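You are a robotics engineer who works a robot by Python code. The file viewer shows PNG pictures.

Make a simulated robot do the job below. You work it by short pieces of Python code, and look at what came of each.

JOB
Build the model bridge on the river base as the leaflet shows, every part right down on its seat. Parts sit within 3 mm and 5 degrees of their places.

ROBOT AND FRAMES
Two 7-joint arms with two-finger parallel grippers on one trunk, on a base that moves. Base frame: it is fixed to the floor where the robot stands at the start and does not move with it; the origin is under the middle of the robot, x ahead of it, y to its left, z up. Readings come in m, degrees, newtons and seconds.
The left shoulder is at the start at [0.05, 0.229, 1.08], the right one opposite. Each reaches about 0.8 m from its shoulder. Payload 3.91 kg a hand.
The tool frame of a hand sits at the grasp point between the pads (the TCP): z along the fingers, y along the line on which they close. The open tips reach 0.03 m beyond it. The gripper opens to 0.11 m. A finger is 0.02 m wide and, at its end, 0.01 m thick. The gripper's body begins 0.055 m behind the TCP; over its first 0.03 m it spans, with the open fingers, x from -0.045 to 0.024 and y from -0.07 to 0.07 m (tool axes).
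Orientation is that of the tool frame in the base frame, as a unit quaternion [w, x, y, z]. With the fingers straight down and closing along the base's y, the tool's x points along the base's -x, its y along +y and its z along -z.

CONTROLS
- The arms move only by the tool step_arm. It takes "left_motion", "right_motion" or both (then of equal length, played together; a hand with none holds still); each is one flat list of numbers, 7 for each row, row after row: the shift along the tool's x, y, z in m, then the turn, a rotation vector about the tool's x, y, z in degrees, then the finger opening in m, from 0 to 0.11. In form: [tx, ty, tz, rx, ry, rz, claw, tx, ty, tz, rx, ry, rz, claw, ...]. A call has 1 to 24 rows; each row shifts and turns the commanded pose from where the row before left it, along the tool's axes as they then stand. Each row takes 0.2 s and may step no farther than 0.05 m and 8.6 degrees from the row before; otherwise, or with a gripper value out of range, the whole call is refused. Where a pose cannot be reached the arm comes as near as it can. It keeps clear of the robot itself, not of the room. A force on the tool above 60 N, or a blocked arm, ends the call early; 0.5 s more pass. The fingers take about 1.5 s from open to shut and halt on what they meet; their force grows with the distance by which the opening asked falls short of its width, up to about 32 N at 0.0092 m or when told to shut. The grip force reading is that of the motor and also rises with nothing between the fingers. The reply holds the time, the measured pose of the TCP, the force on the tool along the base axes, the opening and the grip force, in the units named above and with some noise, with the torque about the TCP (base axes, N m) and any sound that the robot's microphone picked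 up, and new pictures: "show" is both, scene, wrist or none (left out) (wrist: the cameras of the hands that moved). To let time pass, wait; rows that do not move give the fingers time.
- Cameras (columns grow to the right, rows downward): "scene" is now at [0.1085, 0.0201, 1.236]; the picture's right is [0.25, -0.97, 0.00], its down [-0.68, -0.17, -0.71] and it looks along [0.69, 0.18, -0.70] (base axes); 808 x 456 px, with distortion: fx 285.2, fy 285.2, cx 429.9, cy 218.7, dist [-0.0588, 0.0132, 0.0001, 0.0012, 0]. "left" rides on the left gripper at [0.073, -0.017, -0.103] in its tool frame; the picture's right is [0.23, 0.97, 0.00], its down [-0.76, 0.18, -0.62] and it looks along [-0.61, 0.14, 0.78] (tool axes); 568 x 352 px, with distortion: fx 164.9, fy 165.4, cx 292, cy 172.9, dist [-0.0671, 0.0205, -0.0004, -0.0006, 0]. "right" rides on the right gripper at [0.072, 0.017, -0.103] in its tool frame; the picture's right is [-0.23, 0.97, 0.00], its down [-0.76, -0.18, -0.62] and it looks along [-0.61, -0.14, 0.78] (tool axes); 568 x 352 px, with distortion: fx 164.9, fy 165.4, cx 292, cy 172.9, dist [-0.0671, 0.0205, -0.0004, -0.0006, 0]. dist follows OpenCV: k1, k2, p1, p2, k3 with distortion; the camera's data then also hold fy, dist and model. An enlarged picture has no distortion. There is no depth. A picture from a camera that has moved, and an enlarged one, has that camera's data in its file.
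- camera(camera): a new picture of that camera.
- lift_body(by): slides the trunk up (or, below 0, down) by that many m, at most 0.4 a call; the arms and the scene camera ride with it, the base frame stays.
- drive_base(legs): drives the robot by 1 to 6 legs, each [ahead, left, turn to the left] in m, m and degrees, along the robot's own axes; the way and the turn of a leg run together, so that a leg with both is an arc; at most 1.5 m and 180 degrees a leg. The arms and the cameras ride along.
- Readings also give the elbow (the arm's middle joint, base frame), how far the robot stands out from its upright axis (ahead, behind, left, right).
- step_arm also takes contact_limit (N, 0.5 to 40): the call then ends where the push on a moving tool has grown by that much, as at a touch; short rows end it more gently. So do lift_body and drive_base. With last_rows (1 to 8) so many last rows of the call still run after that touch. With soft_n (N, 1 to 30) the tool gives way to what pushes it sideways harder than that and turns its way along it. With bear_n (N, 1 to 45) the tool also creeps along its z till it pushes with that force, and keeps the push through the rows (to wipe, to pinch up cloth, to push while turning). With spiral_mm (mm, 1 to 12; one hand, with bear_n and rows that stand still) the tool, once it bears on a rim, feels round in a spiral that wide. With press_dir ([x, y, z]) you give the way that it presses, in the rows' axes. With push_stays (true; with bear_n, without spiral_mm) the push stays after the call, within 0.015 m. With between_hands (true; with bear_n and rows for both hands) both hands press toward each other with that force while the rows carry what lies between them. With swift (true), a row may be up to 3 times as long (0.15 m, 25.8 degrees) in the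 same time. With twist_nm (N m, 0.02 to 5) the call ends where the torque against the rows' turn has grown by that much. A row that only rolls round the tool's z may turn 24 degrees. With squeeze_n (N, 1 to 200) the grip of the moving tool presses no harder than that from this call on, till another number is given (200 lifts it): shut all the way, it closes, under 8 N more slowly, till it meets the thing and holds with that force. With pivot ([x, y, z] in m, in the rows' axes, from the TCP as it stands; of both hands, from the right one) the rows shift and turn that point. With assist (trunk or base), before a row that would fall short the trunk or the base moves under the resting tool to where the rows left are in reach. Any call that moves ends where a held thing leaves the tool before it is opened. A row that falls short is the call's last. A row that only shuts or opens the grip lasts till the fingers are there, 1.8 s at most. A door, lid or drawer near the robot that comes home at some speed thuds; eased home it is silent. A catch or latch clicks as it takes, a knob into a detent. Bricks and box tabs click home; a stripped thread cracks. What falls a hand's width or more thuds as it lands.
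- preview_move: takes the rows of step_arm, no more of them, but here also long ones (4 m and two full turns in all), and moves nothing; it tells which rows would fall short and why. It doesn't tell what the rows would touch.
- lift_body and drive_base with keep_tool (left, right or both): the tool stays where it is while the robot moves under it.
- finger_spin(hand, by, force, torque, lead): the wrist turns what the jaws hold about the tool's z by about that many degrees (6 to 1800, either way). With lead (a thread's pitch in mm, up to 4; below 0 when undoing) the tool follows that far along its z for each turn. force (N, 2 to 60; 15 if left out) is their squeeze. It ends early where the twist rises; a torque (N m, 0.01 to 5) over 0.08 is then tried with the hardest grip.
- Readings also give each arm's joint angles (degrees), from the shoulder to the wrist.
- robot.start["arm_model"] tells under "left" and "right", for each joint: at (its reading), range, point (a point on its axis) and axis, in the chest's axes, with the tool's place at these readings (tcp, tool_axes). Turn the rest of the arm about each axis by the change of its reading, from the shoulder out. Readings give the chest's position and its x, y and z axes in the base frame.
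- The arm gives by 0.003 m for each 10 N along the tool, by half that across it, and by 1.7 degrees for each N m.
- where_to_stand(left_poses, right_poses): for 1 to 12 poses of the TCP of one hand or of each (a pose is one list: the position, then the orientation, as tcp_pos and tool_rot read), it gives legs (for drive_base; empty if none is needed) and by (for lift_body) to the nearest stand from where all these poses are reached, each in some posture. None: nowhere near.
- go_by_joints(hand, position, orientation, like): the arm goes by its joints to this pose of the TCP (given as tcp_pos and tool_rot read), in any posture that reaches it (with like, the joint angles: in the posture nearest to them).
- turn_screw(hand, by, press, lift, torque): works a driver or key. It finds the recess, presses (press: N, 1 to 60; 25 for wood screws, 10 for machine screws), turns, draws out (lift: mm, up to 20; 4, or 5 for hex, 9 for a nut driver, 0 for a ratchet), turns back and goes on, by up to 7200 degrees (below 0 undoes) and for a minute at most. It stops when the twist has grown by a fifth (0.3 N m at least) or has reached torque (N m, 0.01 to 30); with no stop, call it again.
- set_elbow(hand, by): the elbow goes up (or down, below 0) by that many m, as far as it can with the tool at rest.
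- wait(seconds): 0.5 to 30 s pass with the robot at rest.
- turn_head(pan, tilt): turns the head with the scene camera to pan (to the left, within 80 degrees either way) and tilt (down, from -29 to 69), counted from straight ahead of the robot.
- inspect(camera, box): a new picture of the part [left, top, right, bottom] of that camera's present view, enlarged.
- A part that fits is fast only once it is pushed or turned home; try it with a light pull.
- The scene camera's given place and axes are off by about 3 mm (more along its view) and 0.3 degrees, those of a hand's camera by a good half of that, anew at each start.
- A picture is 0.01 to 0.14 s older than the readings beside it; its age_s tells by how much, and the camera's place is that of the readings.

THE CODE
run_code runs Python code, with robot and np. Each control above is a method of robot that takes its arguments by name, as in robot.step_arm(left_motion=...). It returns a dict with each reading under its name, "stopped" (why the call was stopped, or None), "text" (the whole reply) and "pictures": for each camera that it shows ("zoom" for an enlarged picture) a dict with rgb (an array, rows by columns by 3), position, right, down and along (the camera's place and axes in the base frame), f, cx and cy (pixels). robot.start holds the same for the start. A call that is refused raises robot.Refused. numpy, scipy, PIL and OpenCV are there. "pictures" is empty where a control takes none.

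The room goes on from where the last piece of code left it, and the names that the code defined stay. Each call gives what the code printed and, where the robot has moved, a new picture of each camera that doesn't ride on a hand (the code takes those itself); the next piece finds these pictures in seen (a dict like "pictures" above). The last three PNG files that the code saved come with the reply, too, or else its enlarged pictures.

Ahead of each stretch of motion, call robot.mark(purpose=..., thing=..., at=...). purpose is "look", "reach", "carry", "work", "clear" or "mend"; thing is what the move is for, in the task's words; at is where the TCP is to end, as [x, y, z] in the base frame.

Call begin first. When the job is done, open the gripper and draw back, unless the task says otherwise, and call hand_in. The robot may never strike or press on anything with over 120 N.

Request:
begin()

```text
The code runs in /workdir/runs/start0.
time: 0.0
left_tcp_pos: [0.4033, 0.1012, 1.0853]
left_tool_rot: [0.0, -0.001, 1.0, 0.0]
left_force: [0.0, 0.0, -0.1]
left_moment: [0.03, -0.02, 0.03]
left_width: 0.1099
left_gripper_force: 0.1
left_joint angles: [110.2, 30.4, -78.8, 99.5, -68.4, 107.4, -105.8]
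left_elbow: [0.3062, 0.3712, 1.1777]
right_tcp_pos: [0.3188, -0.1501, 1.094]
right_tool_rot: [0.0, 0.001, 1.0, 0.0]
right_force: [-0.5, -1.1, 0.0]
right_moment: [0.0, 0.0, 0.0]
right_width: 0.1101
right_gripper_force: 0.0
right_joint angles: [103.6, 40.3, -62.7, 118.5, -61.3, 115.2, -92.7]
right_elbow: [0.2878, -0.4165, 1.1476]
trunk travel left (down, up): [-0.3, 0.203]
robot x, y, heading: [-0.0014, 0.0003, 0.1]
stands out: [0.449, 0.295, 0.432, 0.485]
chest position: [-0.0, 0.0001, 1.0801]
chest axes: [[1.0, 0.0, 0.0], [0.0, 1.0, 0.0], [0.0, 0.0, 1.0]]
head pan, tilt: [14.2, 44.5]
at 0 s; pictures: scene
```

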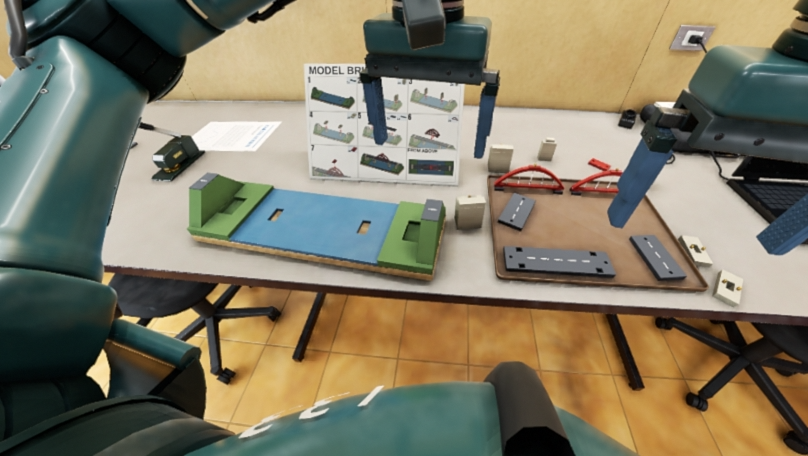

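```python
from PIL import Image
import cv2
print(robot.start.keys())
def save(p,name):
    Image.fromarray(np.asarray(p['rgb']).astype(np.uint8)).save(name)
def zoom(cam,box,name):
    r=robot.inspect(camera=cam,box=box)
    p=r['pictures']['zoom']
    save(p,name)
    print(name,p['rgb'].shape,{k:v for k,v in p.items() if k!='rgb'})
    return p
z1=zoom('scene',[295,55,475,195],'z1.png')
z2=zoom('scene',[450,125,760,315],'z2.png')
z3=zoom('scene',[175,160,460,295],'z3.png')
print(robot.start['arm_model'])
```

```text
dict_keys(['stopped', 'text', 'time', 'left_tcp_pos', 'left_tool_rot', 'left_force', 'left_moment', 'left_width', 'left_gripper_force', 'left_joint angles', 'left_elbow', 'right_tcp_pos', 'right_tool_rot', 'right_force', 'right_moment', 'right_width', 'right_gripper_force', 'right_joint angles', 'right_elbow', 'trunk travel left (down, up)', 'robot x, y, heading', 'stands out', 'chest position', 'chest axes', 'head pan, tilt', 'pictures', 'arm_model'])
z1.png (455, 808, 3) {'position': array([0.1085, 0.0201, 1.236 ]), 'right': array([ 0.2459, -0.9693,  0.    ]), 'down': array([-0.6799, -0.1725, -0.7127]), 'along': array([ 0.6908,  0.1752, -0.7015]), 'f': 893.5, 'cx': 550.6, 'cy': 529.5, 'age_s': 0.036}
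z2.png (455, 808, 3) {'position': array([0.1085, 0.0201, 1.236 ]), 'right': array([ 0.2459, -0.9693,  0.    ]), 'down': array([-0.6799, -0.1725, -0.7127]), 'along': array([ 0.6908,  0.1752, -0.7015]), 'f': 644.1, 'cx': -13.8, 'cy': 224.5, 'age_s': 0.036}
z3.png (455, 808, 3) {'position': array([0.1085, 0.0201, 1.236 ]), 'right': array([ 0.2459, -0.9693,  0.    ]), 'down': array([-0.6799, -0.1725, -0.7127]), 'along': array([ 0.6908,  0.1752, -0.7015]), 'f': 773.7, 'cx': 726.1, 'cy': 202.5, 'age_s': 0.036}
{'left': {'at': [110.15, 30.42, -78.8, 99.5, -68.43, 107.43, -105.76], 'range': [[-66.0, 170.0], [-23.0, 147.0], [-147.0, 147.0], [2.0, 144.0], [-164.0, 164.0], [-115.0, 115.0], [-172.0, 172.0]], 'point': [[0.05, 0.1646, 0.0], [0.05, 0.229, 0.0], [0.1253, 0.2761, 0.0276], [0.3089, 0.3691, 0.0992], [0.3512, 0.2881, 0.135], [0.4043, 0.1009, 0.1961], [0.4043, 0.1009, 0.1411]], 'axis': [[0.0, -1.0, 0.0], [-0.3445, 0.0, 0.9388], [-0.8095, -0.5064, -0.2971], [0.4303, -0.1675, -0.887], [-0.2603, 0.9179, -0.2996], [0.962, 0.273, 0.0006], [-0.0007, -0.0001, 1.0]], 'slides': [False, False, False, False, False, False, False], 'tcp': [0.4044, 0.1009, 0.0061], 'tool_axes': [[-1.0, -0.0015, -0.0007], [-0.0015, 1.0, 0.0001], [0.0007, 0.0001, -1.0]]}, 'right': {'at': [103.63, 40.31, -62.72, 118.46, -61.29, 115.16, -92.74], 'range': [[-66.0, 170.0], [-23.0, 147.0], [-147.0, 147.0], [2.0, 144.0], [-164.0, 164.0], [-115.0, 115.0], [-172.0, 172.0]], 'point': [[0.05, -0.1646, 0.0], [0.05, -0.229, 0.0], [0.1189, -0.2892, 0.0167], [0.2887, -0.416, 0.0673], [0.3102, -0.3341, 0.1168], [0.319, -0.1497, 0.2035], [0.319, -0.1497, 0.1485]], 'axis': [[0.0, -1.0, 0.0], [0.2356, 0.0, -0.9718], [0.7411, -0.6469, 0.1797], [-0.4976, -0.3495, 0.7939], [0.0432, 0.9041, 0.4251], [-0.9989, 0.0477, 0.0], [0.0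, -0.0001, -1.0]], 'slides': [False, False, False, False, False, False, False], 'tcp': [0.319, -0.1497, 0.0135], 'tool_axes': [[-1.0, 0.0, 0.0], [0.0, 1.0, -0.0001], [0.0, -0.0001, -1.0]]}}
at 0 s; pictures: z1.png, z2.png, z3.png
```

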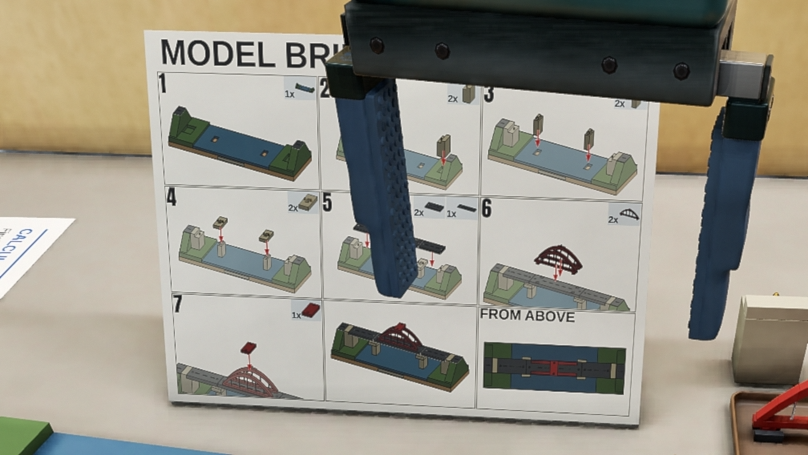

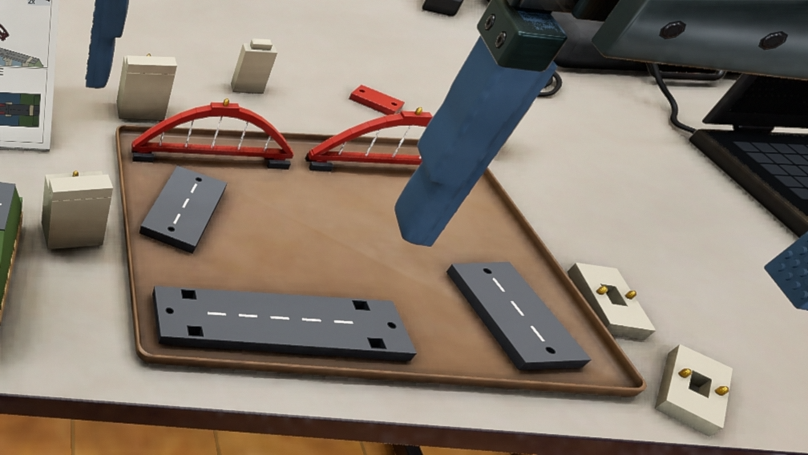

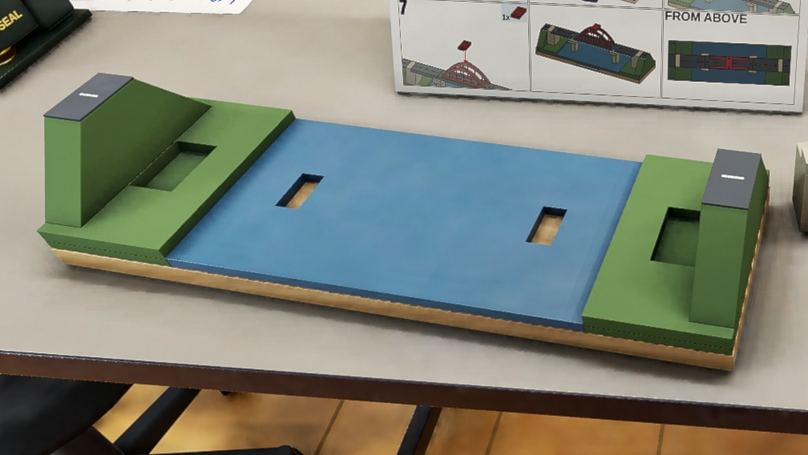

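```python
pl=robot.camera(camera='left')['pictures']['left']; save(pl,'l0.png')
pr=robot.camera(camera='right')['pictures']['right']; save(pr,'r0.png')
print({k:v for k,v in pl.items() if k!='rgb'})
print({k:v for k,v in pr.items() if k!='rgb'})
print({k:v for k,v in robot.start['pictures']['scene'].items() if k!='rgb'})
z4=zoom('scene',[305,75,440,151],'z4.png')
```

```text
{'position': array([0.3316, 0.0826, 1.1901]), 'right': array([-2.283e-01,  9.736e-01,  5.000e-04]), 'down': array([0.7618, 0.1783, 0.6227]), 'along': array([ 0.6062,  0.1426, -0.7825]), 'f': 164.9, 'cx': 292.0, 'cy': 172.9, 'fy': 165.4, 'dist': array([-0.0671,  0.0205, -0.0004, -0.0006,  0.    ]), 'model': 'radial', 'age_s': 0.048}
{'position': array([ 0.2462, -0.1347,  1.1965]), 'right': array([2.275e-01, 9.737e-01, 8.000e-04]), 'down': array([ 0.7614, -0.1784,  0.6232]), 'along': array([ 0.607 , -0.1412, -0.7821]), 'f': 164.9, 'cx': 292.0, 'cy': 172.9, 'fy': 165.4, 'dist': array([-0.0671,  0.0205, -0.0004, -0.0006,  0.    ]), 'model': 'radial', 'age_s': 0.037}
{'position': array([0.1085, 0.0201, 1.236 ]), 'right': array([ 0.2459, -0.9693,  0.    ]), 'down': array([-0.6799, -0.1725, -0.7127]), 'along': array([ 0.6908,  0.1752, -0.7015]), 'f': 285.2, 'cx': 429.9, 'cy': 218.7, 'fy': 285.2, 'dist': array([-0.0588,  0.0132,  0.0001,  0.0012,  0.    ]), 'model': 'radial', 'age_s': 0.036}
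z4.png (455, 808, 3) {'position': array([0.1085, 0.0201, 1.236 ]), 'right': array([ 0.2459, -0.9693,  0.    ]), 'down': array([-0.6799, -0.1725, -0.7127]), 'along': array([ 0.6908,  0.1752, -0.7015]), 'f': 1630.7, 'cx': 741.9, 'cy': 843.5, 'age_s': 0.036}
at 0 s; pictures: l0.png, r0.png, z4.png
```

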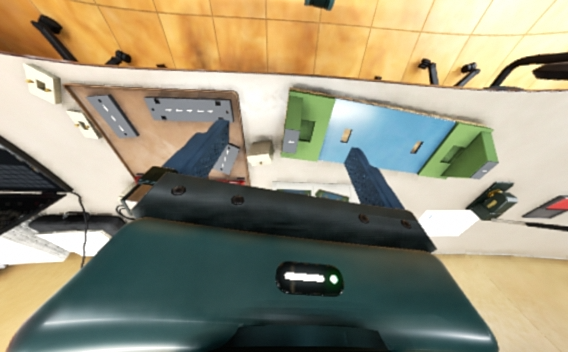

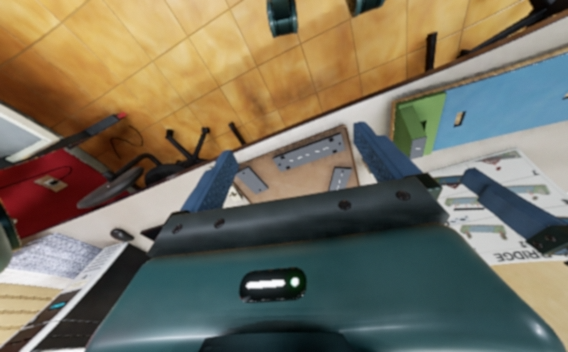

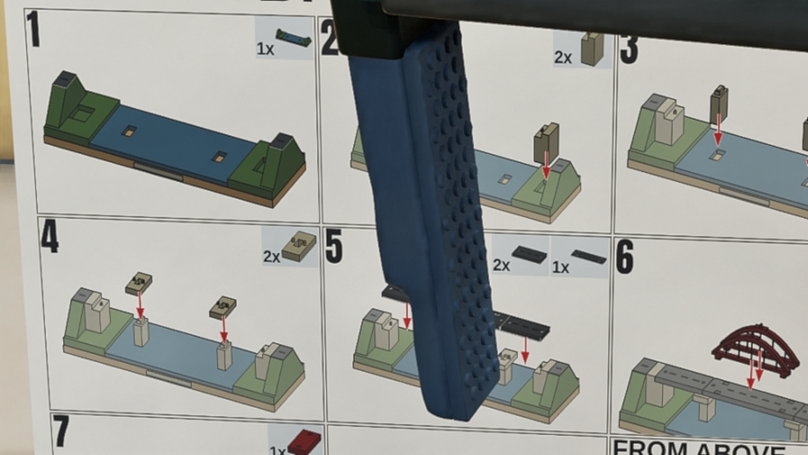

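```python
z5=zoom('scene',[385,70,470,130],'z5.png')
z6=zoom('scene',[305,135,395,190],'z6.png')
z7=zoom('scene',[385,130,470,190],'z7.png')
```

```text
z5.png (455, 808, 3) {'position': array([0.1085, 0.0201, 1.236 ]), 'right': array([ 0.2459, -0.9693,  0.    ]), 'down': array([-0.6799, -0.1725, -0.7127]), 'along': array([ 0.6908,  0.1752, -0.7015]), 'f': 2091.1, 'cx': 422.5, 'cy': 1109.4, 'age_s': 0.036}
z6.png (455, 808, 3) {'position': array([0.1085, 0.0201, 1.236 ]), 'right': array([ 0.2459, -0.9693,  0.    ]), 'down': array([-0.6799, -0.1725, -0.7127]), 'along': array([ 0.6908,  0.1752, -0.7015]), 'f': 2303.3, 'cx': 1058.6, 'cy': 687.7, 'age_s': 0.036}
z7.png (455, 808, 3) {'position': array([0.1085, 0.0201, 1.236 ]), 'right': array([ 0.2459, -0.9693,  0.    ]), 'down': array([-0.6799, -0.1725, -0.7127]), 'along': array([ 0.6908,  0.1752, -0.7015]), 'f': 2138.7, 'cx': 422.6, 'cy': 670.4, 'age_s': 0.036}
at 0 s; pictures: z5.png, z6.png, z7.png
```

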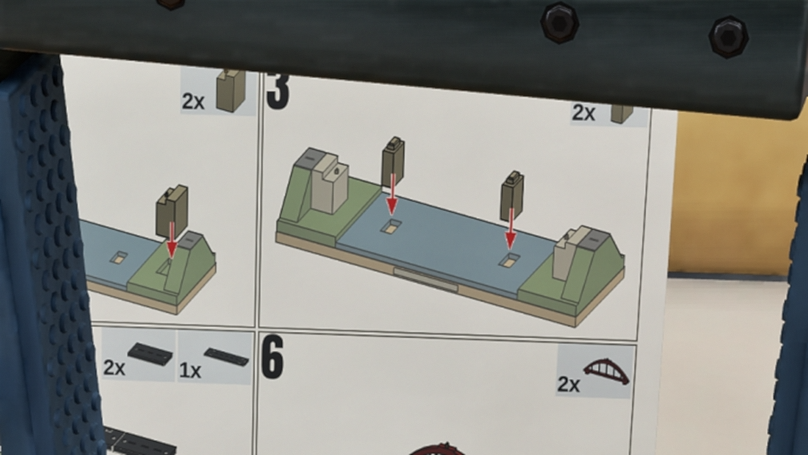

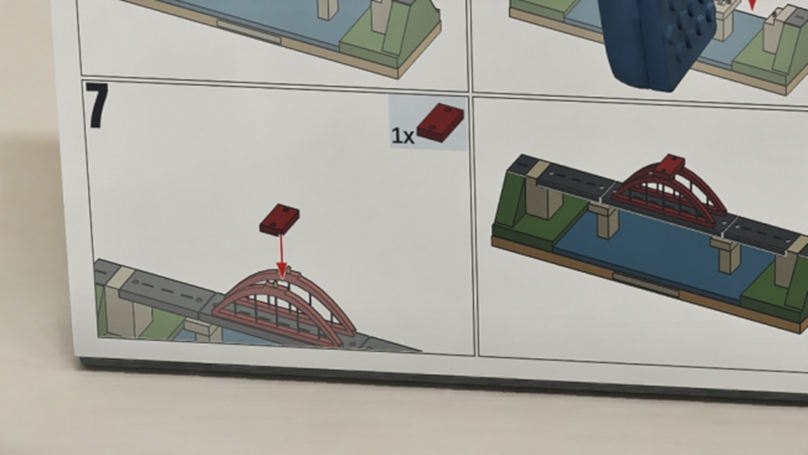

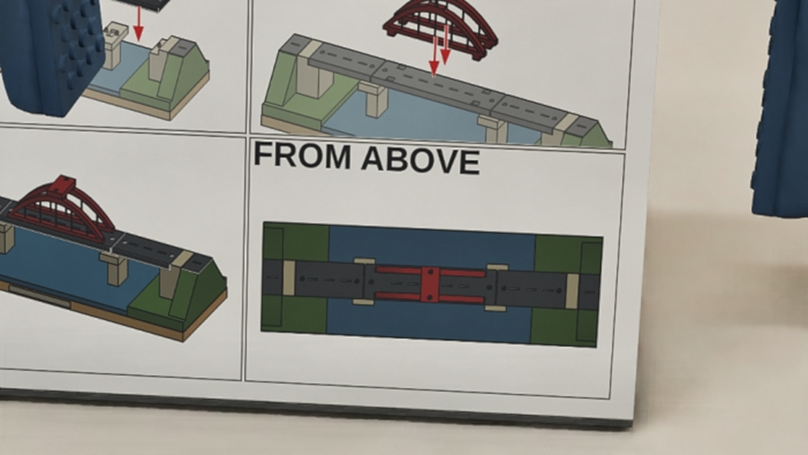

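```python
z8=zoom('scene',[440,170,530,240],'z8.png')
z9=zoom('scene',[480,125,625,205],'z9.png')
z10=zoom('scene',[620,220,760,310],'z10.png')
```

```text
z8.png (455, 808, 3) {'position': array([0.1085, 0.0201, 1.236 ]), 'right': array([ 0.2459, -0.9693,  0.    ]), 'down': array([-0.6799, -0.1725, -0.7127]), 'along': array([ 0.6908,  0.1752, -0.7015]), 'f': 1842.0, 'cx': 45.8, 'cy': 316.9, 'age_s': 0.036}
z9.png (455, 808, 3) {'position': array([0.1085, 0.0201, 1.236 ]), 'right': array([ 0.2459, -0.9693,  0.    ]), 'down': array([-0.6799, -0.1725, -0.7127]), 'along': array([ 0.6908,  0.1752, -0.7015]), 'f': 1530.3, 'cx': -269.4, 'cy': 523.3, 'age_s': 0.036}
z10.png (455, 808, 3) {'position': array([0.1085, 0.0201, 1.236 ]), 'right': array([ 0.2459, -0.9693,  0.    ]), 'down': array([-0.6799, -0.1725, -0.7127]), 'along': array([ 0.6908,  0.1752, -0.7015]), 'f': 1359.7, 'cx': -893.1, 'cy': -6.3, 'age_s': 0.036}
at 0 s; pictures: z8.png, z9.png, z10.png
```

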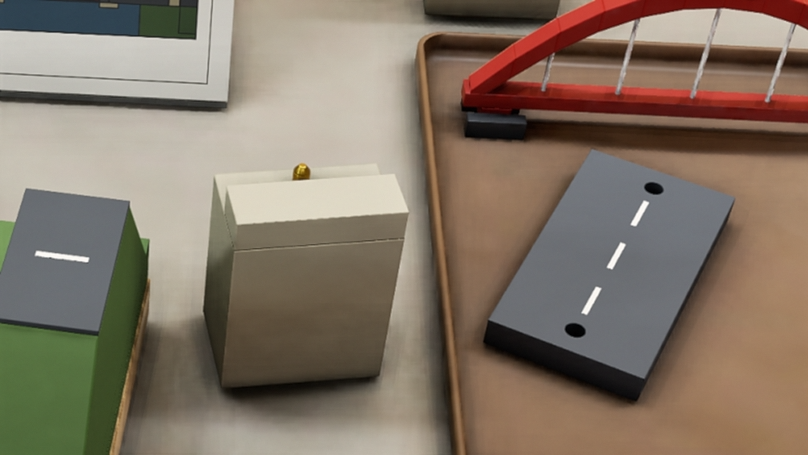

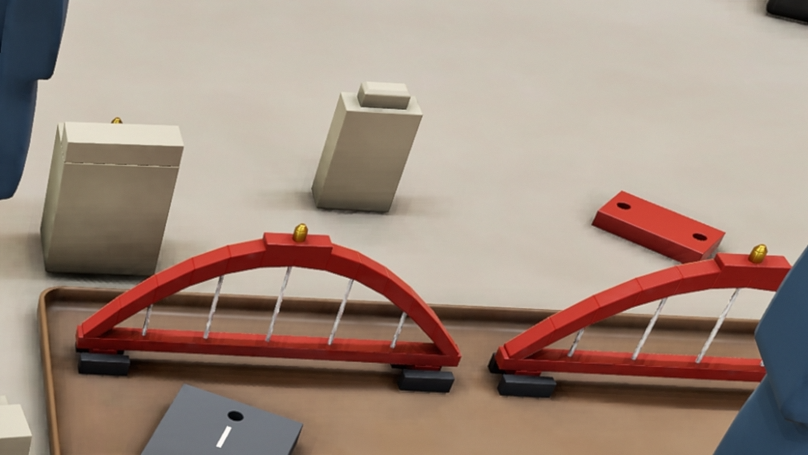

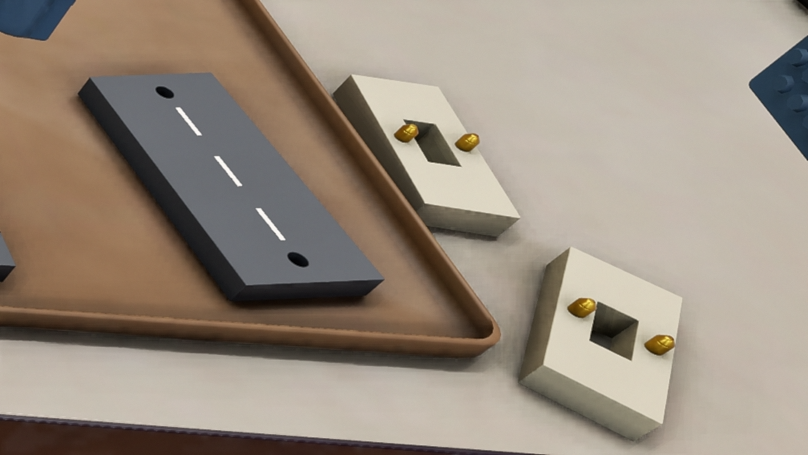

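```python
from scipy.spatial.transform import Rotation as Rot
from scipy.optimize import least_squares
np.set_printoptions(precision=4,suppress=True,linewidth=150)
def camR(p):
    R=np.array([p['right'],p['down'],p['along']],float).T
    U,_,Vt=np.linalg.svd(R); return U@Vt
def Kof(p): return np.array([[p['f'],0,p['cx']],[0,p.get('fy',p['f']),p['cy']],[0,0,1.]])
def ray(p,u,v):
    if 'dist' in p:
        xy=cv2.undistortPointsIter(np.array([[[u,v]]],float),Kof(p),np.array(p['dist'],float),None,None,(3,50,1e-9))[0,0]
    else: xy=[(u-p['cx'])/p['f'],(v-p['cy'])/p.get('fy',p['f'])]
    d=camR(p)@np.array([xy[0],xy[1],1.]); return np.array(p['position'],float),d/np.linalg.norm(d)
def onz(p,u,v,z):
    o,d=ray(p,u,v); return o+d*(z-o[2])/d[2]
def proj(p,X):
    X=np.atleast_2d(np.array(X,float)); c=(X-p['position'])@camR(p)
    if 'dist' in p:
        return cv2.projectPoints(c,np.zeros(3),np.zeros(3),Kof(p),np.array(p['dist'],float))[0][:,0]
    return np.c_[p['cx']+p['f']*c[:,0]/c[:,2],p['cy']+p.get('fy',p['f'])*c[:,1]/c[:,2]]
def tri(*obs):
    A=np.zeros((3,3));b=np.zeros(3);rs=[]
    for p,u,v in obs:
        o,d=ray(p,u,v);M=np.eye(3)-np.outer(d,d);A+=M;b+=M@o;rs.append((o,M))
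    X=np.linalg.solve(A,b); return X,[round(float(np.linalg.norm(M@(X-o)))*1000,2) for o,M in rs]
def zoom(cam,box,name=None,quiet=True):
    p=robot.inspect(camera=cam,box=[int(round(b)) for b in box])['pictures']['zoom']
    if name: save(p,name)
    if not quiet: print(name,p['rgb'].shape,p['f'],p['cx'],p['cy'])
    return p
zl1=zoom('left',[270,80,390,165],'zl1.png',False)
zl2=zoom('left',[390,100,510,185],'zl2.png',False)
zl3=zoom('left',[15,55,275,195],'zl3.png',False)
```

```text
zl1.png (351, 568, 3) 655.0 125.9 382.1
zl2.png (351, 568, 3) 645.7 -364.5 300.3
zl3.png (351, 568, 3) 353.5 604.3 283.5
at 0 s; pictures: zl1.png, zl2.png, zl3.png
```

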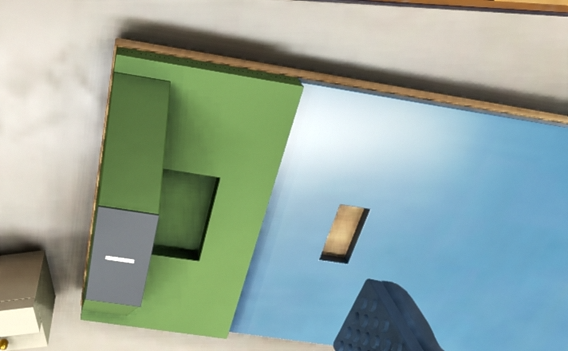

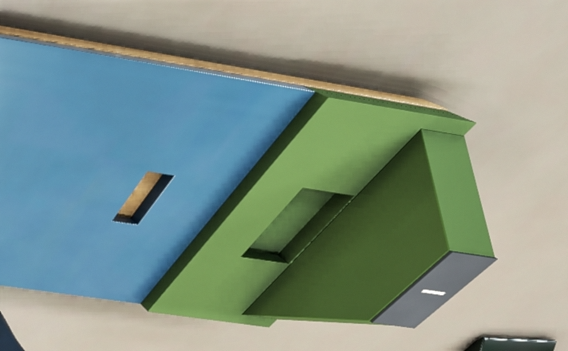

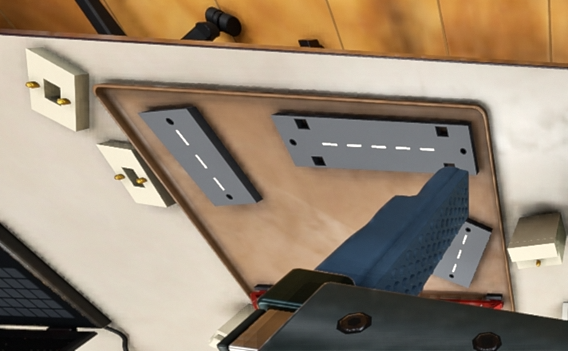

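```python
zb1=zoom('scene',[180,168,320,248],'zb1.png',False)
zb2=zoom('scene',[335,190,470,285],'zb2.png',False)
zb3=zoom('scene',[490,225,630,300],'zb3.png',False)
```

```text
zb1.png (455, 808, 3) 1530.3 1403.5 288.0
zb2.png (455, 808, 3) 1353.2 536.1 137.4
zb3.png (455, 808, 3) 1582.7 -334.4 -22.1
at 0 s; pictures: zb1.png, zb2.png, zb3.png
```

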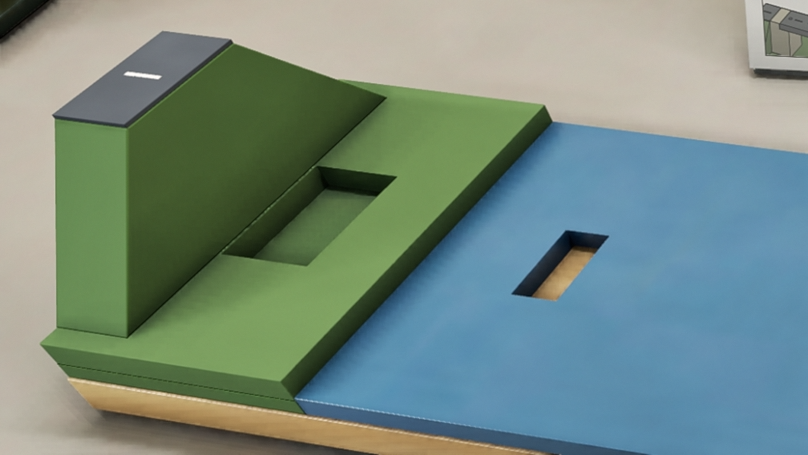

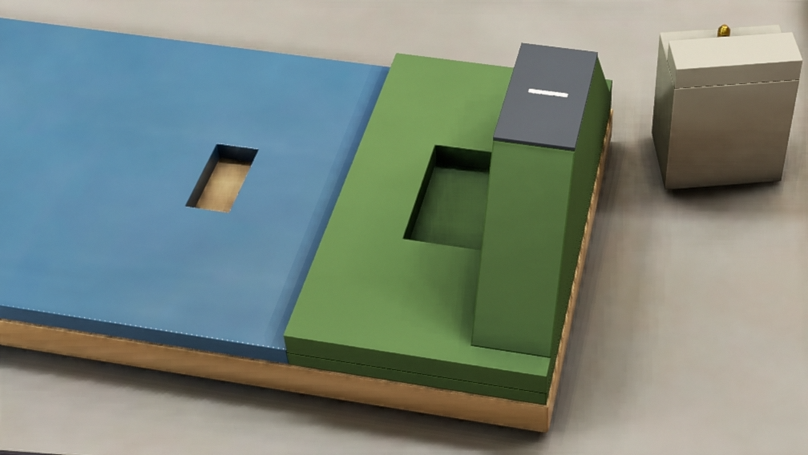

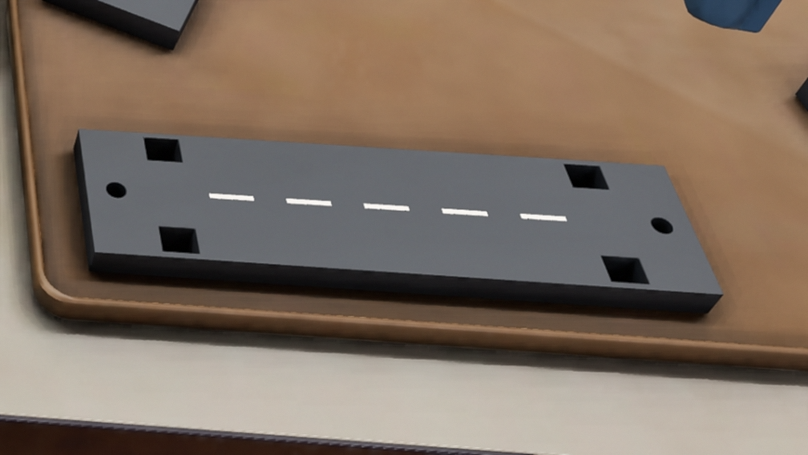

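```python
pts={
'pierR':[((zb2,217,144),(zl1,348,263)),((zb2,258,149),(zl1,320,260)),((zb2,229,212),(zl1,340,204)),((zb2,185,207),(zl1,370,208))],
'pierL':[((zb1,567,230),(zl2,137,224)),((zb1,609,236),(zl2,112,221)),((zb1,556,300),(zl2,147,171)),((zb1,511,294),(zl2,174,175))],
'abR':[((zb2,435,145),(zl1,198,261)),((zb2,403,238),(zl1,220,177))],
'abL':[((zb1,317,166),(zl2,288,264)),((zb1,397,176),(zl2,241,257)),((zb1,307,266),(zl2,303,188)),((zb1,222,254),(zl2,355,196))],
'roadR':[((zb2,521,43),(zl1,141,306)),((zb2,598,52),(zl1,86,300)),((zb2,575,148),(zl1,99,206)),((zb2,494,138),(zl1,158,214))],
'roadL':[((zb1,163,31),(zl2,415,327)),((zb1,232,40),(zl2,372,321)),((zb1,127,124),(zl2,449,251)),((zb1,53,116),(zl2,496,258))],
'longdeck':[((zb3,116,190),(zl3,464,151)),((zb3,661,225),(zl3,293,142)),((zb3,721,294),(zl3,273,114)),((zb3,94,252),(zl3,469,125))],
'basebottom':[((zb2,548,432),(zl1,117,39))],
'cap':[((z10,570,248),(zl3,75,131)),((z10,682,297),(zl3,33,113)),((z10,662,425),(zl3,26,49)),((z10,545,366),(zl3,75,75))],
}
for k,v in pts.items():
    print(k)
    for o in v: print('  ',*tri(*o))
```

```text
pierR
   [0.5048 0.2758 0.7926] [2.01, 2.01]
   [0.5078 0.257  0.791 ] [2.15, 2.15]
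   [0.4678 0.2538 0.7907] [1.71, 1.71]
   [0.4659 0.2739 0.7907] [1.54, 1.54]
pierL
   [0.4863 0.4826 0.7989] [0.91, 0.91]
   [0.4887 0.4648 0.7974] [1.12, 1.12]
   [0.4497 0.4621 0.7973] [0.7, 0.7]
   [0.448  0.4817 0.7975] [0.65, 0.65]
abR
   [0.5251 0.1758 0.7962] [1.92, 1.92]
   [0.4664 0.1718 0.7974] [1.85, 1.85]
abL
   [0.4863 0.6015 0.8096] [0.68, 0.68]
   [0.4886 0.5626 0.8102] [0.79, 0.79]
   [0.4334 0.5609 0.8083] [0.72, 0.72]
   [0.4301 0.5985 0.8093] [0.77, 0.77]
roadR
   [0.5275 0.1353 0.8642] [2.33, 2.33]
   [0.533  0.1035 0.8611] [2.55, 2.55]
   [0.4741 0.0994 0.8621] [2.17, 2.17]
   [0.4704 0.1309 0.8637] [1.86, 1.86]
roadL
   [0.4808 0.6286 0.8785] [0.1, 0.1]
   [0.4833 0.5983 0.8778] [0.18, 0.18]
   [0.4305 0.5978 0.8753] [0.33, 0.33]
   [0.4282 0.6302 0.8749] [0.08, 0.08]
longdeck
   [ 0.5068 -0.0514  0.76  ] [2.55, 2.55]
   [ 0.5446 -0.2511  0.7547] [1.82, 1.82]
   [ 0.5165 -0.2655  0.7542] [2.81, 2.81]
   [ 0.4745 -0.0448  0.7622] [2.48, 2.48]
basebottom
   [0.4149 0.0948 0.7535] [2.02, 2.02]
cap
   [ 0.5943 -0.5076  0.7453] [0.99, 0.99]
   [ 0.5852 -0.5504  0.7381] [0.13, 0.13]
   [ 0.5086 -0.5026  0.7445] [0.66, 0.66]
   [ 0.5253 -0.4686  0.7455] [1.57, 1.57]
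at 0 s; pictures: none, as the robot has not moved
```

```python
S0=robot.start['pictures']['scene']
zt=0.755
for n,(u,v,z) in {'edgeL':(110,268,zt),'edgeM':(430,291,zt),'edgeR':(800,320,zt),'legL':(298,361,0),'legL2':(322,295,0),'legR':(638,389,0),'legR2':(610,315,0),
 'chairLw1':(228,380,0),'chairLw2':(275,318,0),'chairRw1':(697,408,0),'chairRw2':(663,328,0),'abA':(470,229,zt),'abB':(500,172,zt),'pier1':(545,160,zt),'brace':(599,165,zt),
 'arch1':(528,191,zt),'arch2':(600,194,zt),'sd1':(517,210,zt+.012),'sd2':(658,257,zt+.012),'cap1':(695,250,zt+.015),'cap2':(730,287,zt+.015),'leafL':(308,182,zt),'leafR':(458,185,zt),'wall':(450,105,zt),'laptop':(730,183,zt)}.items():
    print(n,onz(S0,u,v,z))
print(robot.start['text'])
def qdown(yaw):
    # fingers down; yaw=0: closing along base y, tool x = -base x
    R=Rot.from_euler('z',yaw,degrees=True)*Rot.from_quat([0,1,0,0])
    x,y,z,w=R.as_quat(); return [w,x,y,z]
for nm,l,r in [('L far ab',[[0.76,-0.04,0.83]+qdown(0)],None),('R far ab',None,[[0.76,-0.04,0.83]+qdown(0)]),('R pier',None,[[0.83,-0.2,0.81]+qdown(0)]),('L sockL',[[0.46,0.58,0.86]+qdown(95)],None),('L sockL-',[[0.46,0.58,0.86]+qdown(-85)],None),('L abA',[[0.55,0.04,0.83]+qdown(0)],None),('R cap',None,[[0.55,-0.51,0.77]+qdown(0)])]:
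    kw={}
    if l: kw['left_poses']=l
    if r: kw['right_poses']=r
    print(nm,robot.where_to_stand(**kw)['text'])
```

```text
edgeL [0.2655 0.7727 0.755 ]
edgeM [0.3907 0.0915 0.755 ]
edgeR [ 0.4914 -0.5882  0.755 ]
legL [0.3696 0.655  0.    ]
legL2 [0.6779 0.7113 0.    ]
legR [ 0.5981 -0.7025  0.    ]
legR2 [ 0.909  -0.6478  0.    ]
chairLw1 [0.2255 0.8918 0.    ]
chairLw2 [0.5108 0.8656 0.    ]
chairRw1 [ 0.5778 -0.9106  0.    ]
chairRw2 [ 0.8966 -0.8793  0.    ]
abA [0.572  0.0417 0.755 ]
abB [ 0.8193 -0.0092  0.755 ]
pier1 [ 0.9194 -0.14    0.755 ]
brace [ 0.9352 -0.3017  0.755 ]
arch1 [ 0.7499 -0.0891  0.755 ]
arch2 [ 0.7866 -0.2799  0.755 ]
sd1 [ 0.6517 -0.0605  0.767 ]
sd2 [ 0.577  -0.3604  0.767 ]
cap1 [ 0.6151 -0.4462  0.77  ]
cap2 [ 0.5271 -0.4778  0.77  ]
leafL [0.6404 0.5081 0.755 ]
leafR [0.7285 0.0981 0.755 ]
wall [1.2475 0.2241 0.755 ]
laptop [ 0.9419 -0.6721  0.755 ]
time: 0.0
left_tcp_pos: [0.4033, 0.1012, 1.0853]
left_tool_rot: [0.0, -0.001, 1.0, 0.0]
left_force: [0.0, 0.0, -0.1]
left_moment: [0.03, -0.02, 0.03]
left_width: 0.1099
left_gripper_force: 0.1
left_joint angles: [110.2, 30.4, -78.8, 99.5, -68.4, 107.4, -105.8]
left_elbow: [0.3062, 0.3712, 1.1777]
right_tcp_pos: [0.3188, -0.1501, 1.094]
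right_tool_rot: [0.0, 0.001, 1.0, 0.0]
right_force: [-0.5, -1.1, 0.0]
right_moment: [0.0, 0.0, 0.0]
right_width: 0.1101
right_gripper_force: 0.0
right_joint angles: [103.6, 40.3, -62.7, 118.5, -61.3, 115.2, -92.7]
right_elbow: [0.2878, -0.4165, 1.1476]
trunk travel left (down, up): [-0.3, 0.203]
robot x, y, heading: [-0.0014, 0.0003, 0.1]
stands out: [0.449, 0.295, 0.432, 0.485]
chest position: [-0.0, 0.0001, 1.0801]
chest axes: [[1.0, 0.0, 0.0], [0.0, 1.0, 0.0], [0.0, 0.0, 1.0]]
head pan, tilt: [14.2, 44.5]
L far ab legs: [[0.225, -0.225, 0.0]]
by: 0.0
R far ab legs: [[0.225, 0.15, 0.0]]
by: 0.0
R pier legs: [[0.225, 0.0, 0.0], [0.0, 0.0, 30.0]]
by: 0.0
L sockL legs: [[0.075, 0.0, 0.0]]
by: 0.0
L sockL- legs: [[0.075, 0.0, 0.0]]
by: 0.0
L abA legs: [[0.075, 0.0, 0.0]]
by: 0.0
R cap legs: [[0.075, -0.075, 0.0]]
by: 0.0
at 0 s; pictures: scene
```

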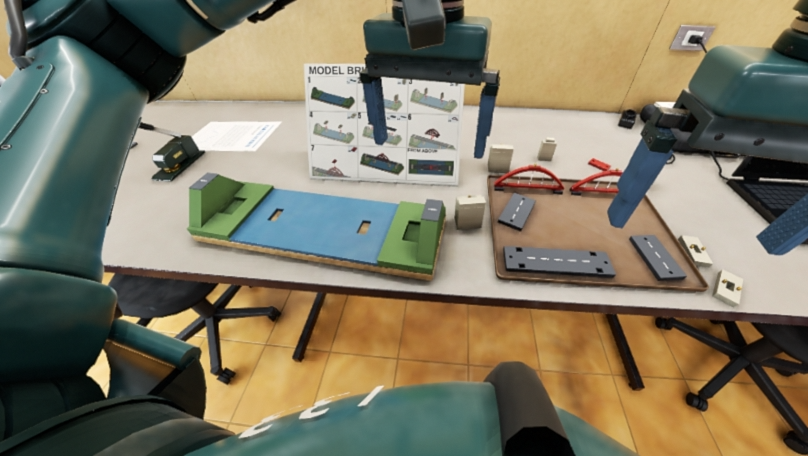

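```python
for u,v in [(283,30),(268,30),(298,30),(365,12)]: print(onz(pr,u,v,0.05),onz(pr,u,v,0.2))
print(onz(pl,318,5,0.05))
for x in [0.6,0.7,0.75,0.8,0.85,0.9,0.95,1.0,1.05]:
    for y in [-0.14]:
        print(x,y,'R',robot.where_to_stand(right_poses=[[x,y,0.81]+qdown(-180)])['text'].replace('\n',' '),'| both',robot.where_to_stand(right_poses=[[x+0.07,y-0.3,0.81]+qdown(-180)],left_poses=[[x,y+0.16,0.81]+qdown(180)])['text'].replace('\n',' '))
zr1=zoom('right',[200,0,420,130],'zr1.png',False)
zr2=zoom('right',[225,110,365,200],'zr2.png',False)
zr3=zoom('right',[380,60,520,165],'zr3.png',False)
```

```text
[ 0.1685 -0.165   0.05  ] [ 0.1787 -0.1611  0.2   ]
[ 0.1498 -0.2438  0.05  ] [ 0.1624 -0.2295  0.2   ]
[ 0.1869 -0.0862  0.05  ] [ 0.1947 -0.0926  0.2   ]
[0.1918 0.2665 0.05  ] [0.1989 0.214  0.2   ]
[0.1383 0.1727 0.05  ]
0.6 -0.14 R legs: [[0.075, 0.0, 0.0]] by: 0.0 | both legs: [[0.15, -0.15, 0.0]] by: 0.0
0.7 -0.14 R legs: [[0.225, 0.0, 0.0]] by: 0.0 | both legs: [[0.225, -0.15, 0.0]] by: -0.1
0.75 -0.14 R legs: [[0.225, 0.0, 0.0]] by: 0.0 | both legs: [[0.3, -0.3, 0.0]] by: 0.0
0.8 -0.14 R legs: [[0.225, 0.0, 0.0], [0.0, 0.0, 15.0]] by: 0.0 | both legs: [[0.3, -0.225, 0.0], [0.0, 0.0, 15.0]] by: -0.1
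0.85 -0.14 R legs: [[0.225, 0.0, 0.0], [0.0, 0.0, 30.0]] by: 0.0 | both legs: [[0.3, -0.225, 0.0], [0.0, 0.0, 15.0]] by: -0.1
0.9 -0.14 R legs: [[0.225, -0.225, 0.0], [0.0, 0.0, 60.0]] by: 0.0 | both legs: None by: None
0.95 -0.14 R legs: [[0.225, -0.15, 0.0], [0.0, 0.0, 90.0]] by: -0.1 | both legs: None by: None
1.0 -0.14 R legs: [[0.225, -0.15, 0.0], [0.0, 0.0, 90.0]] by: -0.1 | both legs: None by: None
1.05 -0.14 R legs: None by: None | both legs: None by: None
zr1.png (351, 568, 3) 402.8 236.9 450.2
zr2.png (351, 568, 3) 631.9 271.7 245.5
zr3.png (351, 568, 3) 520.9 -238.1 376.1
at 0 s; pictures: scene, zr1.png, zr2.png, zr3.png
```

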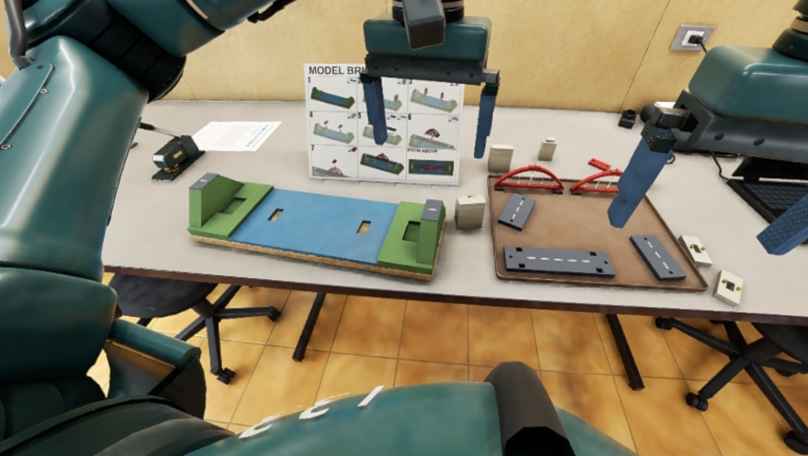

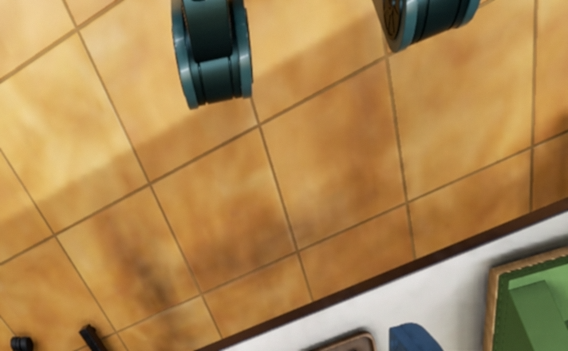

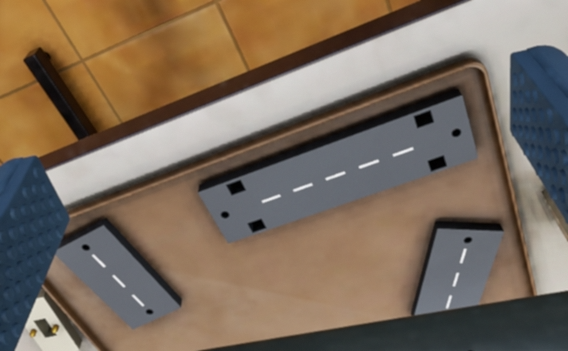

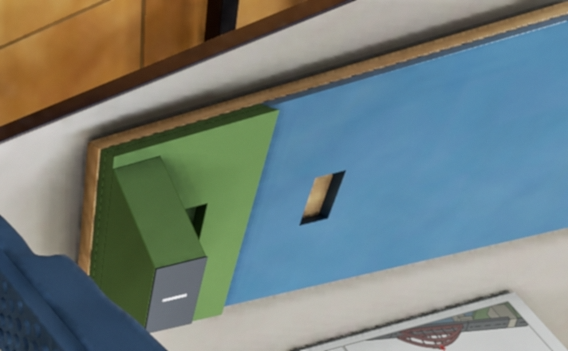

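```python
for i in range(3):
    r=robot.camera(camera='left'); print(list(r.keys()), r['text'][:300], r['pictures']['left']['position'],r['pictures']['left']['along'])
AM=robot.start['arm_model']
def fk(side,q):
    m=AM[side]; R=np.eye(3); t=np.zeros(3); el=None
    for i in range(7):
        ax=np.array(m['axis'][i],float); ax/=np.linalg.norm(ax); p=np.array(m['point'][i],float)
        Ri=Rot.from_rotvec(ax*np.radians(q[i]-m['at'][i])).as_matrix()
        if i==3: el=R@p+t
        t=t+R@(p-Ri@p); R=R@Ri
    return R@np.array(m['tcp'])+t, R@np.array(m['tool_axes']).T, el
def Rdown(yaw,tilt=0,tiltdir=None):
    # fingers down with yaw; tilt: about the tool's y (closing axis)
    return (Rot.from_euler('z',yaw,degrees=True)*Rot.from_quat([0,1,0,0])*Rot.from_euler('y',tilt,degrees=True)).as_matrix()
def ik(side,pos,R,stand,q0=None,zc=1.08):
    x,y,h=stand; Rb=Rot.from_euler('z',h,degrees=True).as_matrix()
    pc=Rb.T@(np.array(pos)-[x,y,zc]); Rc=Rb.T@R
    m=AM[side]; rg=np.array(m['range']); q0=np.array(m['at'] if q0 is None else q0,float)
    def f(q):
        p,Rr,el=fk(side,q)
        return np.r_[(p-pc)*1000,Rot.from_matrix(Rr@Rc.T).as_rotvec()*300,(q-q0)[:6]*0.005]
    s=least_squares(f,np.clip(q0,rg[:,0]+3,rg[:,1]-3),bounds=(rg[:,0]+2,rg[:,1]-2))
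    p,Rr,el=fk(side,s.x)
    return s.x.round(0),round(float(np.linalg.norm(s.fun[:6])),1),(Rb@el+[x,y,zc]).round(2)
nT=np.array([0.987,0.164]); lT=np.array([-0.164,0.987])
def stand(a,b,h=9.5): p=nT*(a+0.40)+lT*b; return (p[0],p[1],h)
qL=[60,30,-60,80,-60,60,0]; qR=[60,30,-60,80,-60,60,0]
for nm,st in [('M',stand(-0.17,-0.13)),('B',stand(-0.22,0.2))]:
    print(nm,np.round(st,3))
    for n,side,p,yaw in [('abA','left',[0.585,0.04,0.82],0),('abA','left',[0.585,0.04,0.82],180),('abB','left',[0.835,-0.01,0.82],0),('abB','left',[0.835,-0.01,0.82],180),('sockL','left',[0.46,0.58,0.86],95),('sockR','left',[0.497,0.155,0.86],95),('sockR','right',[0.497,0.155,0.86],-85),('pierR','right',[0.487,0.265,0.86],-85),('mid','right',[0.477,0.37,0.92],-85),('long','left',[0.525,-0.15,0.78],100),('arch1','left',[0.75,-0.09,0.82],100),('sd1','left',[0.65,-0.06,0.78],180)]:
        print('  ',n,side,yaw,*ik(side,p,Rdown(yaw),st,qL))
```

```text
['stopped', 'text', 'taken', 'pictures'] taken [0.3316 0.0826 1.1901] [ 0.6062  0.1426 -0.7825]
['stopped', 'text', 'taken', 'pictures'] taken [0.3316 0.0826 1.1901] [ 0.6062  0.1426 -0.7825]
['stopped', 'text', 'taken', 'pictures'] taken [0.3316 0.0826 1.1901] [ 0.6062  0.1426 -0.7825]
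M [ 0.248 -0.091  9.5  ]
   abA left 0 [  76.   31.  -89.  118. -103.   90. -103.] 0.0 [0.5  0.33 1.02]
   abA left 180 [  76.   31.  -89.  118. -103.   90.   77.] 0.0 [0.5  0.33 1.02]
   abB left 0 [  83.   -9.  -93.   30.  -92.   84. -150.] 0.0 [0.57 0.12 1.04]
   abB left 180 [ 83.  -9. -93.  30. -92.  84.  30.] 0.0 [0.57 0.12 1.04]
   sockL left 95 [  54.   98.  -65.   84.  -84.   80. -108.] 0.0 [0.2  0.45 1.1 ]
   sockR left 95 [  67.   61.  -73.  141. -100.   96.  -16.] 0.0 [0.37 0.43 1.02]
   sockR right -85 [ 83. -21. -90.  81. -97.  91.  17.] 2.6 [ 0.59 -0.13  1.04]
   pierR right -85 [ 82. -21. -90.  78. -98.  82.  13.] 94.4 [ 0.59 -0.13  1.04]
   mid right -85 [ 95. -21. -90.  76. -87.  71.  12.] 183.4 [ 0.59 -0.13  1.1 ]
   long left 100 [  78.   -5. -102.  103. -104.   83.   21.] 0.0 [0.56 0.15 1.01]
   arch1 left 100 [ 84.  -5. -94.  60. -94.  84. -24.] 0.0 [0.57 0.15 1.04]
   sd1 left 180 [  78.    9.  -96.   92. -102.   82.   75.] 0.0 [0.55 0.22 1.01]
B [0.145 0.227 9.5  ]
   abA left 0 [  79.  -21.  -90.   60. -102.   83. -108.] 54.1 [0.45 0.38 1.02]
   abA left 180 [  79.  -21.  -90.   60. -102.   83.   72.] 54.1 [0.45 0.38 1.02]
   abB left 0 [  82.  -21.  -90.   38.  -99.   66. -130.] 209.3 [0.45 0.38 1.04]
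   abB left 180 [ 82. -21. -90.  38. -99.  66.  50.] 209.3 [0.45 0.38 1.04]
   sockL left 95 [ 65.  70. -68. 123. -98.  93. -44.] 0.0 [0.22 0.76 1.04]
   sockR left 95 [ 88.  -7. -93.  90. -92.  87.   3.] 0.0 [0.47 0.45 1.07]
   sockR right -85 [ 76.  43. -82. 128. -99.  95.  -1.] 0.0 [ 0.5  -0.14  1.02]
   pierR right -85 [ 83.  21. -89. 115. -96.  91.   9.] 0.0 [ 0.54 -0.03  1.04]
   mid right -85 [ 93.   1. -87.  96. -87.  92.  10.] 0.0 [0.54 0.08 1.1 ]
   long left 100 [  65.  -21.  -90.   72. -116.   72.    3.] 198.0 [0.43 0.38 0.96]
   arch1 left 100 [  80.  -21.  -90.   50. -101.   66.  -18.] 217.8 [0.45 0.38 1.03]
   sd1 left 180 [  73.  -21.  -90.   56. -107.   71.   69.] 156.3 [0.44 0.38 1.  ]
at 0 s; pictures: none, as the robot has not moved
```

```python
from scipy.ndimage import map_coordinates, gaussian_filter
CAL={c:np.zeros(6) for c in ['scene','left','right']}
def corr(p,cam,d=None):
    d=CAL[cam] if d is None else d
    R=camR(p); R2=R@Rot.from_rotvec(np.radians(d[3:])).as_matrix()
    q=dict(p); q['position']=np.array(p['position'])+R@d[:3]/1000; q['right'],q['down'],q['along']=R2.T; return q
def Rz(a): 
    c,s=np.cos(np.radians(a)),np.sin(np.radians(a)); return np.array([[c,-s,0],[s,c,0],[0,0,1.]])
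# base model: local axes (w across/away, u along/left), mm
BN=['x','y','yaw','zw','zb','zr','Up','pu','pw','Ua0','Ua1','aw','Ur0','Ur1','rw','Ub0','Wb','z0']
B0=np.array([477,370,5,793,803,870,104,9.5,19.5,200,237,28,237,269,27,150,80,760.])
def basepts(b):
    d=dict(zip(BN,b)); P={}
    for s,S in((1,'L'),(-1,'R')):
        for t,T in((1,'f'),(-1,'n')):
            P['p'+S+T+'i']=(t*d['pw'],s*(d['Up']-d['pu']),d['zw']); P['p'+S+T+'o']=(t*d['pw'],s*(d['Up']+d['pu']),d['zw'])
            P['a'+S+T+'i']=(t*d['aw'],s*d['Ua0'],d['zb']); P['a'+S+T+'o']=(t*d['aw'],s*d['Ua1'],d['zb'])
            P['r'+S+T+'i']=(t*d['rw'],s*d['Ur0'],d['zr']); P['r'+S+T+'o']=(t*d['rw'],s*d['Ur1'],d['zr'])
            P['b'+S+T+'i']=(t*d['Wb'],s*d['Ub0'],d['zb']); P['b'+S+T+'o']=(t*d['Wb'],s*d['Ur1'],d['zb'])
            P['g'+S+T+'o']=(t*d['Wb'],s*d['Ur1'],d['z0'])
    R=Rz(d['yaw']); o=np.array([d['x'],d['y'],0])
    return {k:(R@np.array(v)+o)/1000 for k,v in P.items()}
OBS=[] # (picture, cam, name, u, v)
def add(p,cam,**kw):
    for k,(u,v) in kw.items(): OBS.append((p,cam,k,u,v))
add(zb2,'scene',pRfi=(217,144),pRfo=(258,149),pRno=(229,212),pRni=(185,207),aRfi=(435,145),aRni=(403,238),rRfi=(521,43),rRfo=(598,52),rRno=(575,148),rRni=(494,138),bRfi=(396,53),bRni=(284,336),bRno=(546,376),gRno=(548,432),bRfo=(612,80))
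add(zb1,'scene',pLfo=(567,230),pLfi=(609,236),pLni=(556,300),pLno=(511,294),aLfo=(317,166),aLfi=(397,176),aLni=(307,266),aLno=(222,254),rLfo=(163,31),rLfi=(232,40),rLni=(127,124),rLno=(53,116),bLfi=(544,104),bLni=(280,381),bLno=(40,343),gLno=(99,410))
add(zl1,'left',pRfi=(348,263),pRfo=(320,260),pRno=(340,204),pRni=(370,208),aRfi=(198,261),aRni=(220,177),rRfi=(141,306),rRfo=(86,300),rRno=(99,206),rRni=(158,214),bRfi=(227,338),bRni=(303,85),bRfo=(80,320),gRno=(117,39))
add(zl2,'left',pLfo=(137,224),pLfi=(112,221),pLni=(147,171),pLno=(174,175),aLfo=(288,264),aLfi=(241,257),aLni=(303,188),aLno=(355,196),rLfo=(415,327),rLfi=(372,321),rLni=(449,251),rLno=(496,258),bLfi=(147,311),bLni=(328,97),bLno=(476,122))
add(zr3,'right',pRfi=(328,218),pRfo=(300,225),pRno=(315,177),pRni=(346,170),rRfi=(192,322),rRno=(156,268),rRni=(206,256),bRni=(279,109),gRno=(89,140))
add(zb3,'scene',ldh1=(116,190),ldh2=(661,225),ldc1=(721,294),ldc2=(94,252),lds1=(163,149),lds2=(179,240),lds3=(586,177),lds4=(625,269))
add(zl3,'left',ldh1=(464,151),ldh2=(293,142),ldc1=(273,114),ldc2=(469,125),lds2=(442,131),lds3=(318,161),lds4=(302,124))
add(zr2,'right',ldh1=(456,132),ldh2=(225,214),lds1=(437,163),lds2=(423,119),lds3=(257,225),lds4=(236,188),sd1h=(468,240),sd2h1=(86,247),sd2h2=(149,311))
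add(z8,'scene',sd1h=(575,330),sd1h2=(653,188))
add(zl3,'left',sd1h=(471,228),sd1h2=(451,276),sd2h1=(170,121),sd2h2=(229,197))
add(z10,'scene',sd2h1=(297,259),sd2h2=(164,92))
free=sorted({o[2] for o in OBS}-set(basepts(B0)))
def ba():
    X0=np.concatenate([tri(*[(o[0],o[3],o[4]) for o in OBS if o[2]==k])[0][:2]*1000 for k in free])
    def unpack(x):
        cal={'scene':x[:6],'left':x[6:12],'right':x[12:18]}; b=x[18:36]; P=basepts(b)
        for i,k in enumerate(free): P[k]=np.r_[x[37+2*i:39+2*i],x[36]]/1000
        return cal,b,P
    def f(x):
        cal,b,P=unpack(x); r=[]; cache={}
        for p,c,k,u,v in OBS:
            if id(p) not in cache: cache[id(p)]=corr(p,c,cal[c])
            r+=list(proj(cache[id(p)],P[k])[0]-[u,v])
        r+=list(x[:6]/[2,2,3.5,.25,.25,.25])+list(x[6:18]/([1.3,1.3,2,.17,.17,.17]*2))
        return np.array(r)
    s=least_squares(f,np.r_[np.zeros(18),B0,765,X0],loss='soft_l1'); return unpack(s.x),s
(cal,b,P),s=ba()
print(cal); print(dict(zip(BN,b.round(1)))); print({k:P[k] for k in free})
res=s.fun[:2*len(OBS)].reshape(-1,2); print(np.sqrt((res**2).mean()))
for o,r in zip(OBS,res):
    if np.abs(r).max()>1.8: print(o[1],o[2],r)
```

```text
{'scene': array([ 0.3275,  0.7472,  1.9205, -0.0446, -0.3865, -0.3568]), 'left': array([-0.1483,  0.559 ,  0.3051,  0.0441, -0.1414,  0.1402]), 'right': array([ 0.0593, -0.3222, -1.2414,  0.1227,  0.0515, -0.017 ])}
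{'x': np.float64(483.8), 'y': np.float64(380.4), 'yaw': np.float64(4.1), 'zw': np.float64(781.1), 'zb': np.float64(791.0), 'zr': np.float64(859.6), 'Up': np.float64(109.7), 'pu': np.float64(10.2), 'pw': np.float64(20.4), 'Ua0': np.float64(204.4), 'Ua1': np.float64(244.7), 'aw': np.float64(29.4), 'Ur0': np.float64(245.6), 'Ur1': np.float64(278.3), 'rw': np.float64(28.8), 'Ub0': np.float64(170.0), 'Wb': np.float64(88.8), 'z0': np.float64(751.1)}
{'ldc1': array([ 0.511 , -0.2572,  0.7648]), 'ldc2': array([ 0.4732, -0.0431,  0.7648]), 'ldh1': array([ 0.5037, -0.0491,  0.7648]), 'ldh2': array([ 0.5379, -0.2422,  0.7648]), 'lds1': array([ 0.5282, -0.0653,  0.7648]), 'lds2': array([ 0.4865, -0.0726,  0.7648]), 'lds3': array([ 0.5548, -0.219 ,  0.7648]), 'lds4': array([ 0.514 , -0.2264,  0.7648]), 'sd1h': array([ 0.6117, -0.0446,  0.7648]), 'sd1h2': array([ 0.6994, -0.0697,  0.7648]), 'sd2h1': array([ 0.544 , -0.3703,  0.7648]), 'sd2h2': array([ 0.6309, -0.3432,  0.7648])}
0.6024817066712409
scene gRno [-1.9885  0.2823]
left rRfo [-0.1373 -1.93  ]
left rLni [1.9396 0.3653]
right gRno [-1.3108  1.8555]
left ldc1 [-1.973  0.707]
left sd1h [-2.9799  1.6392]
at 0 s; pictures: none, as the robot has not moved
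```

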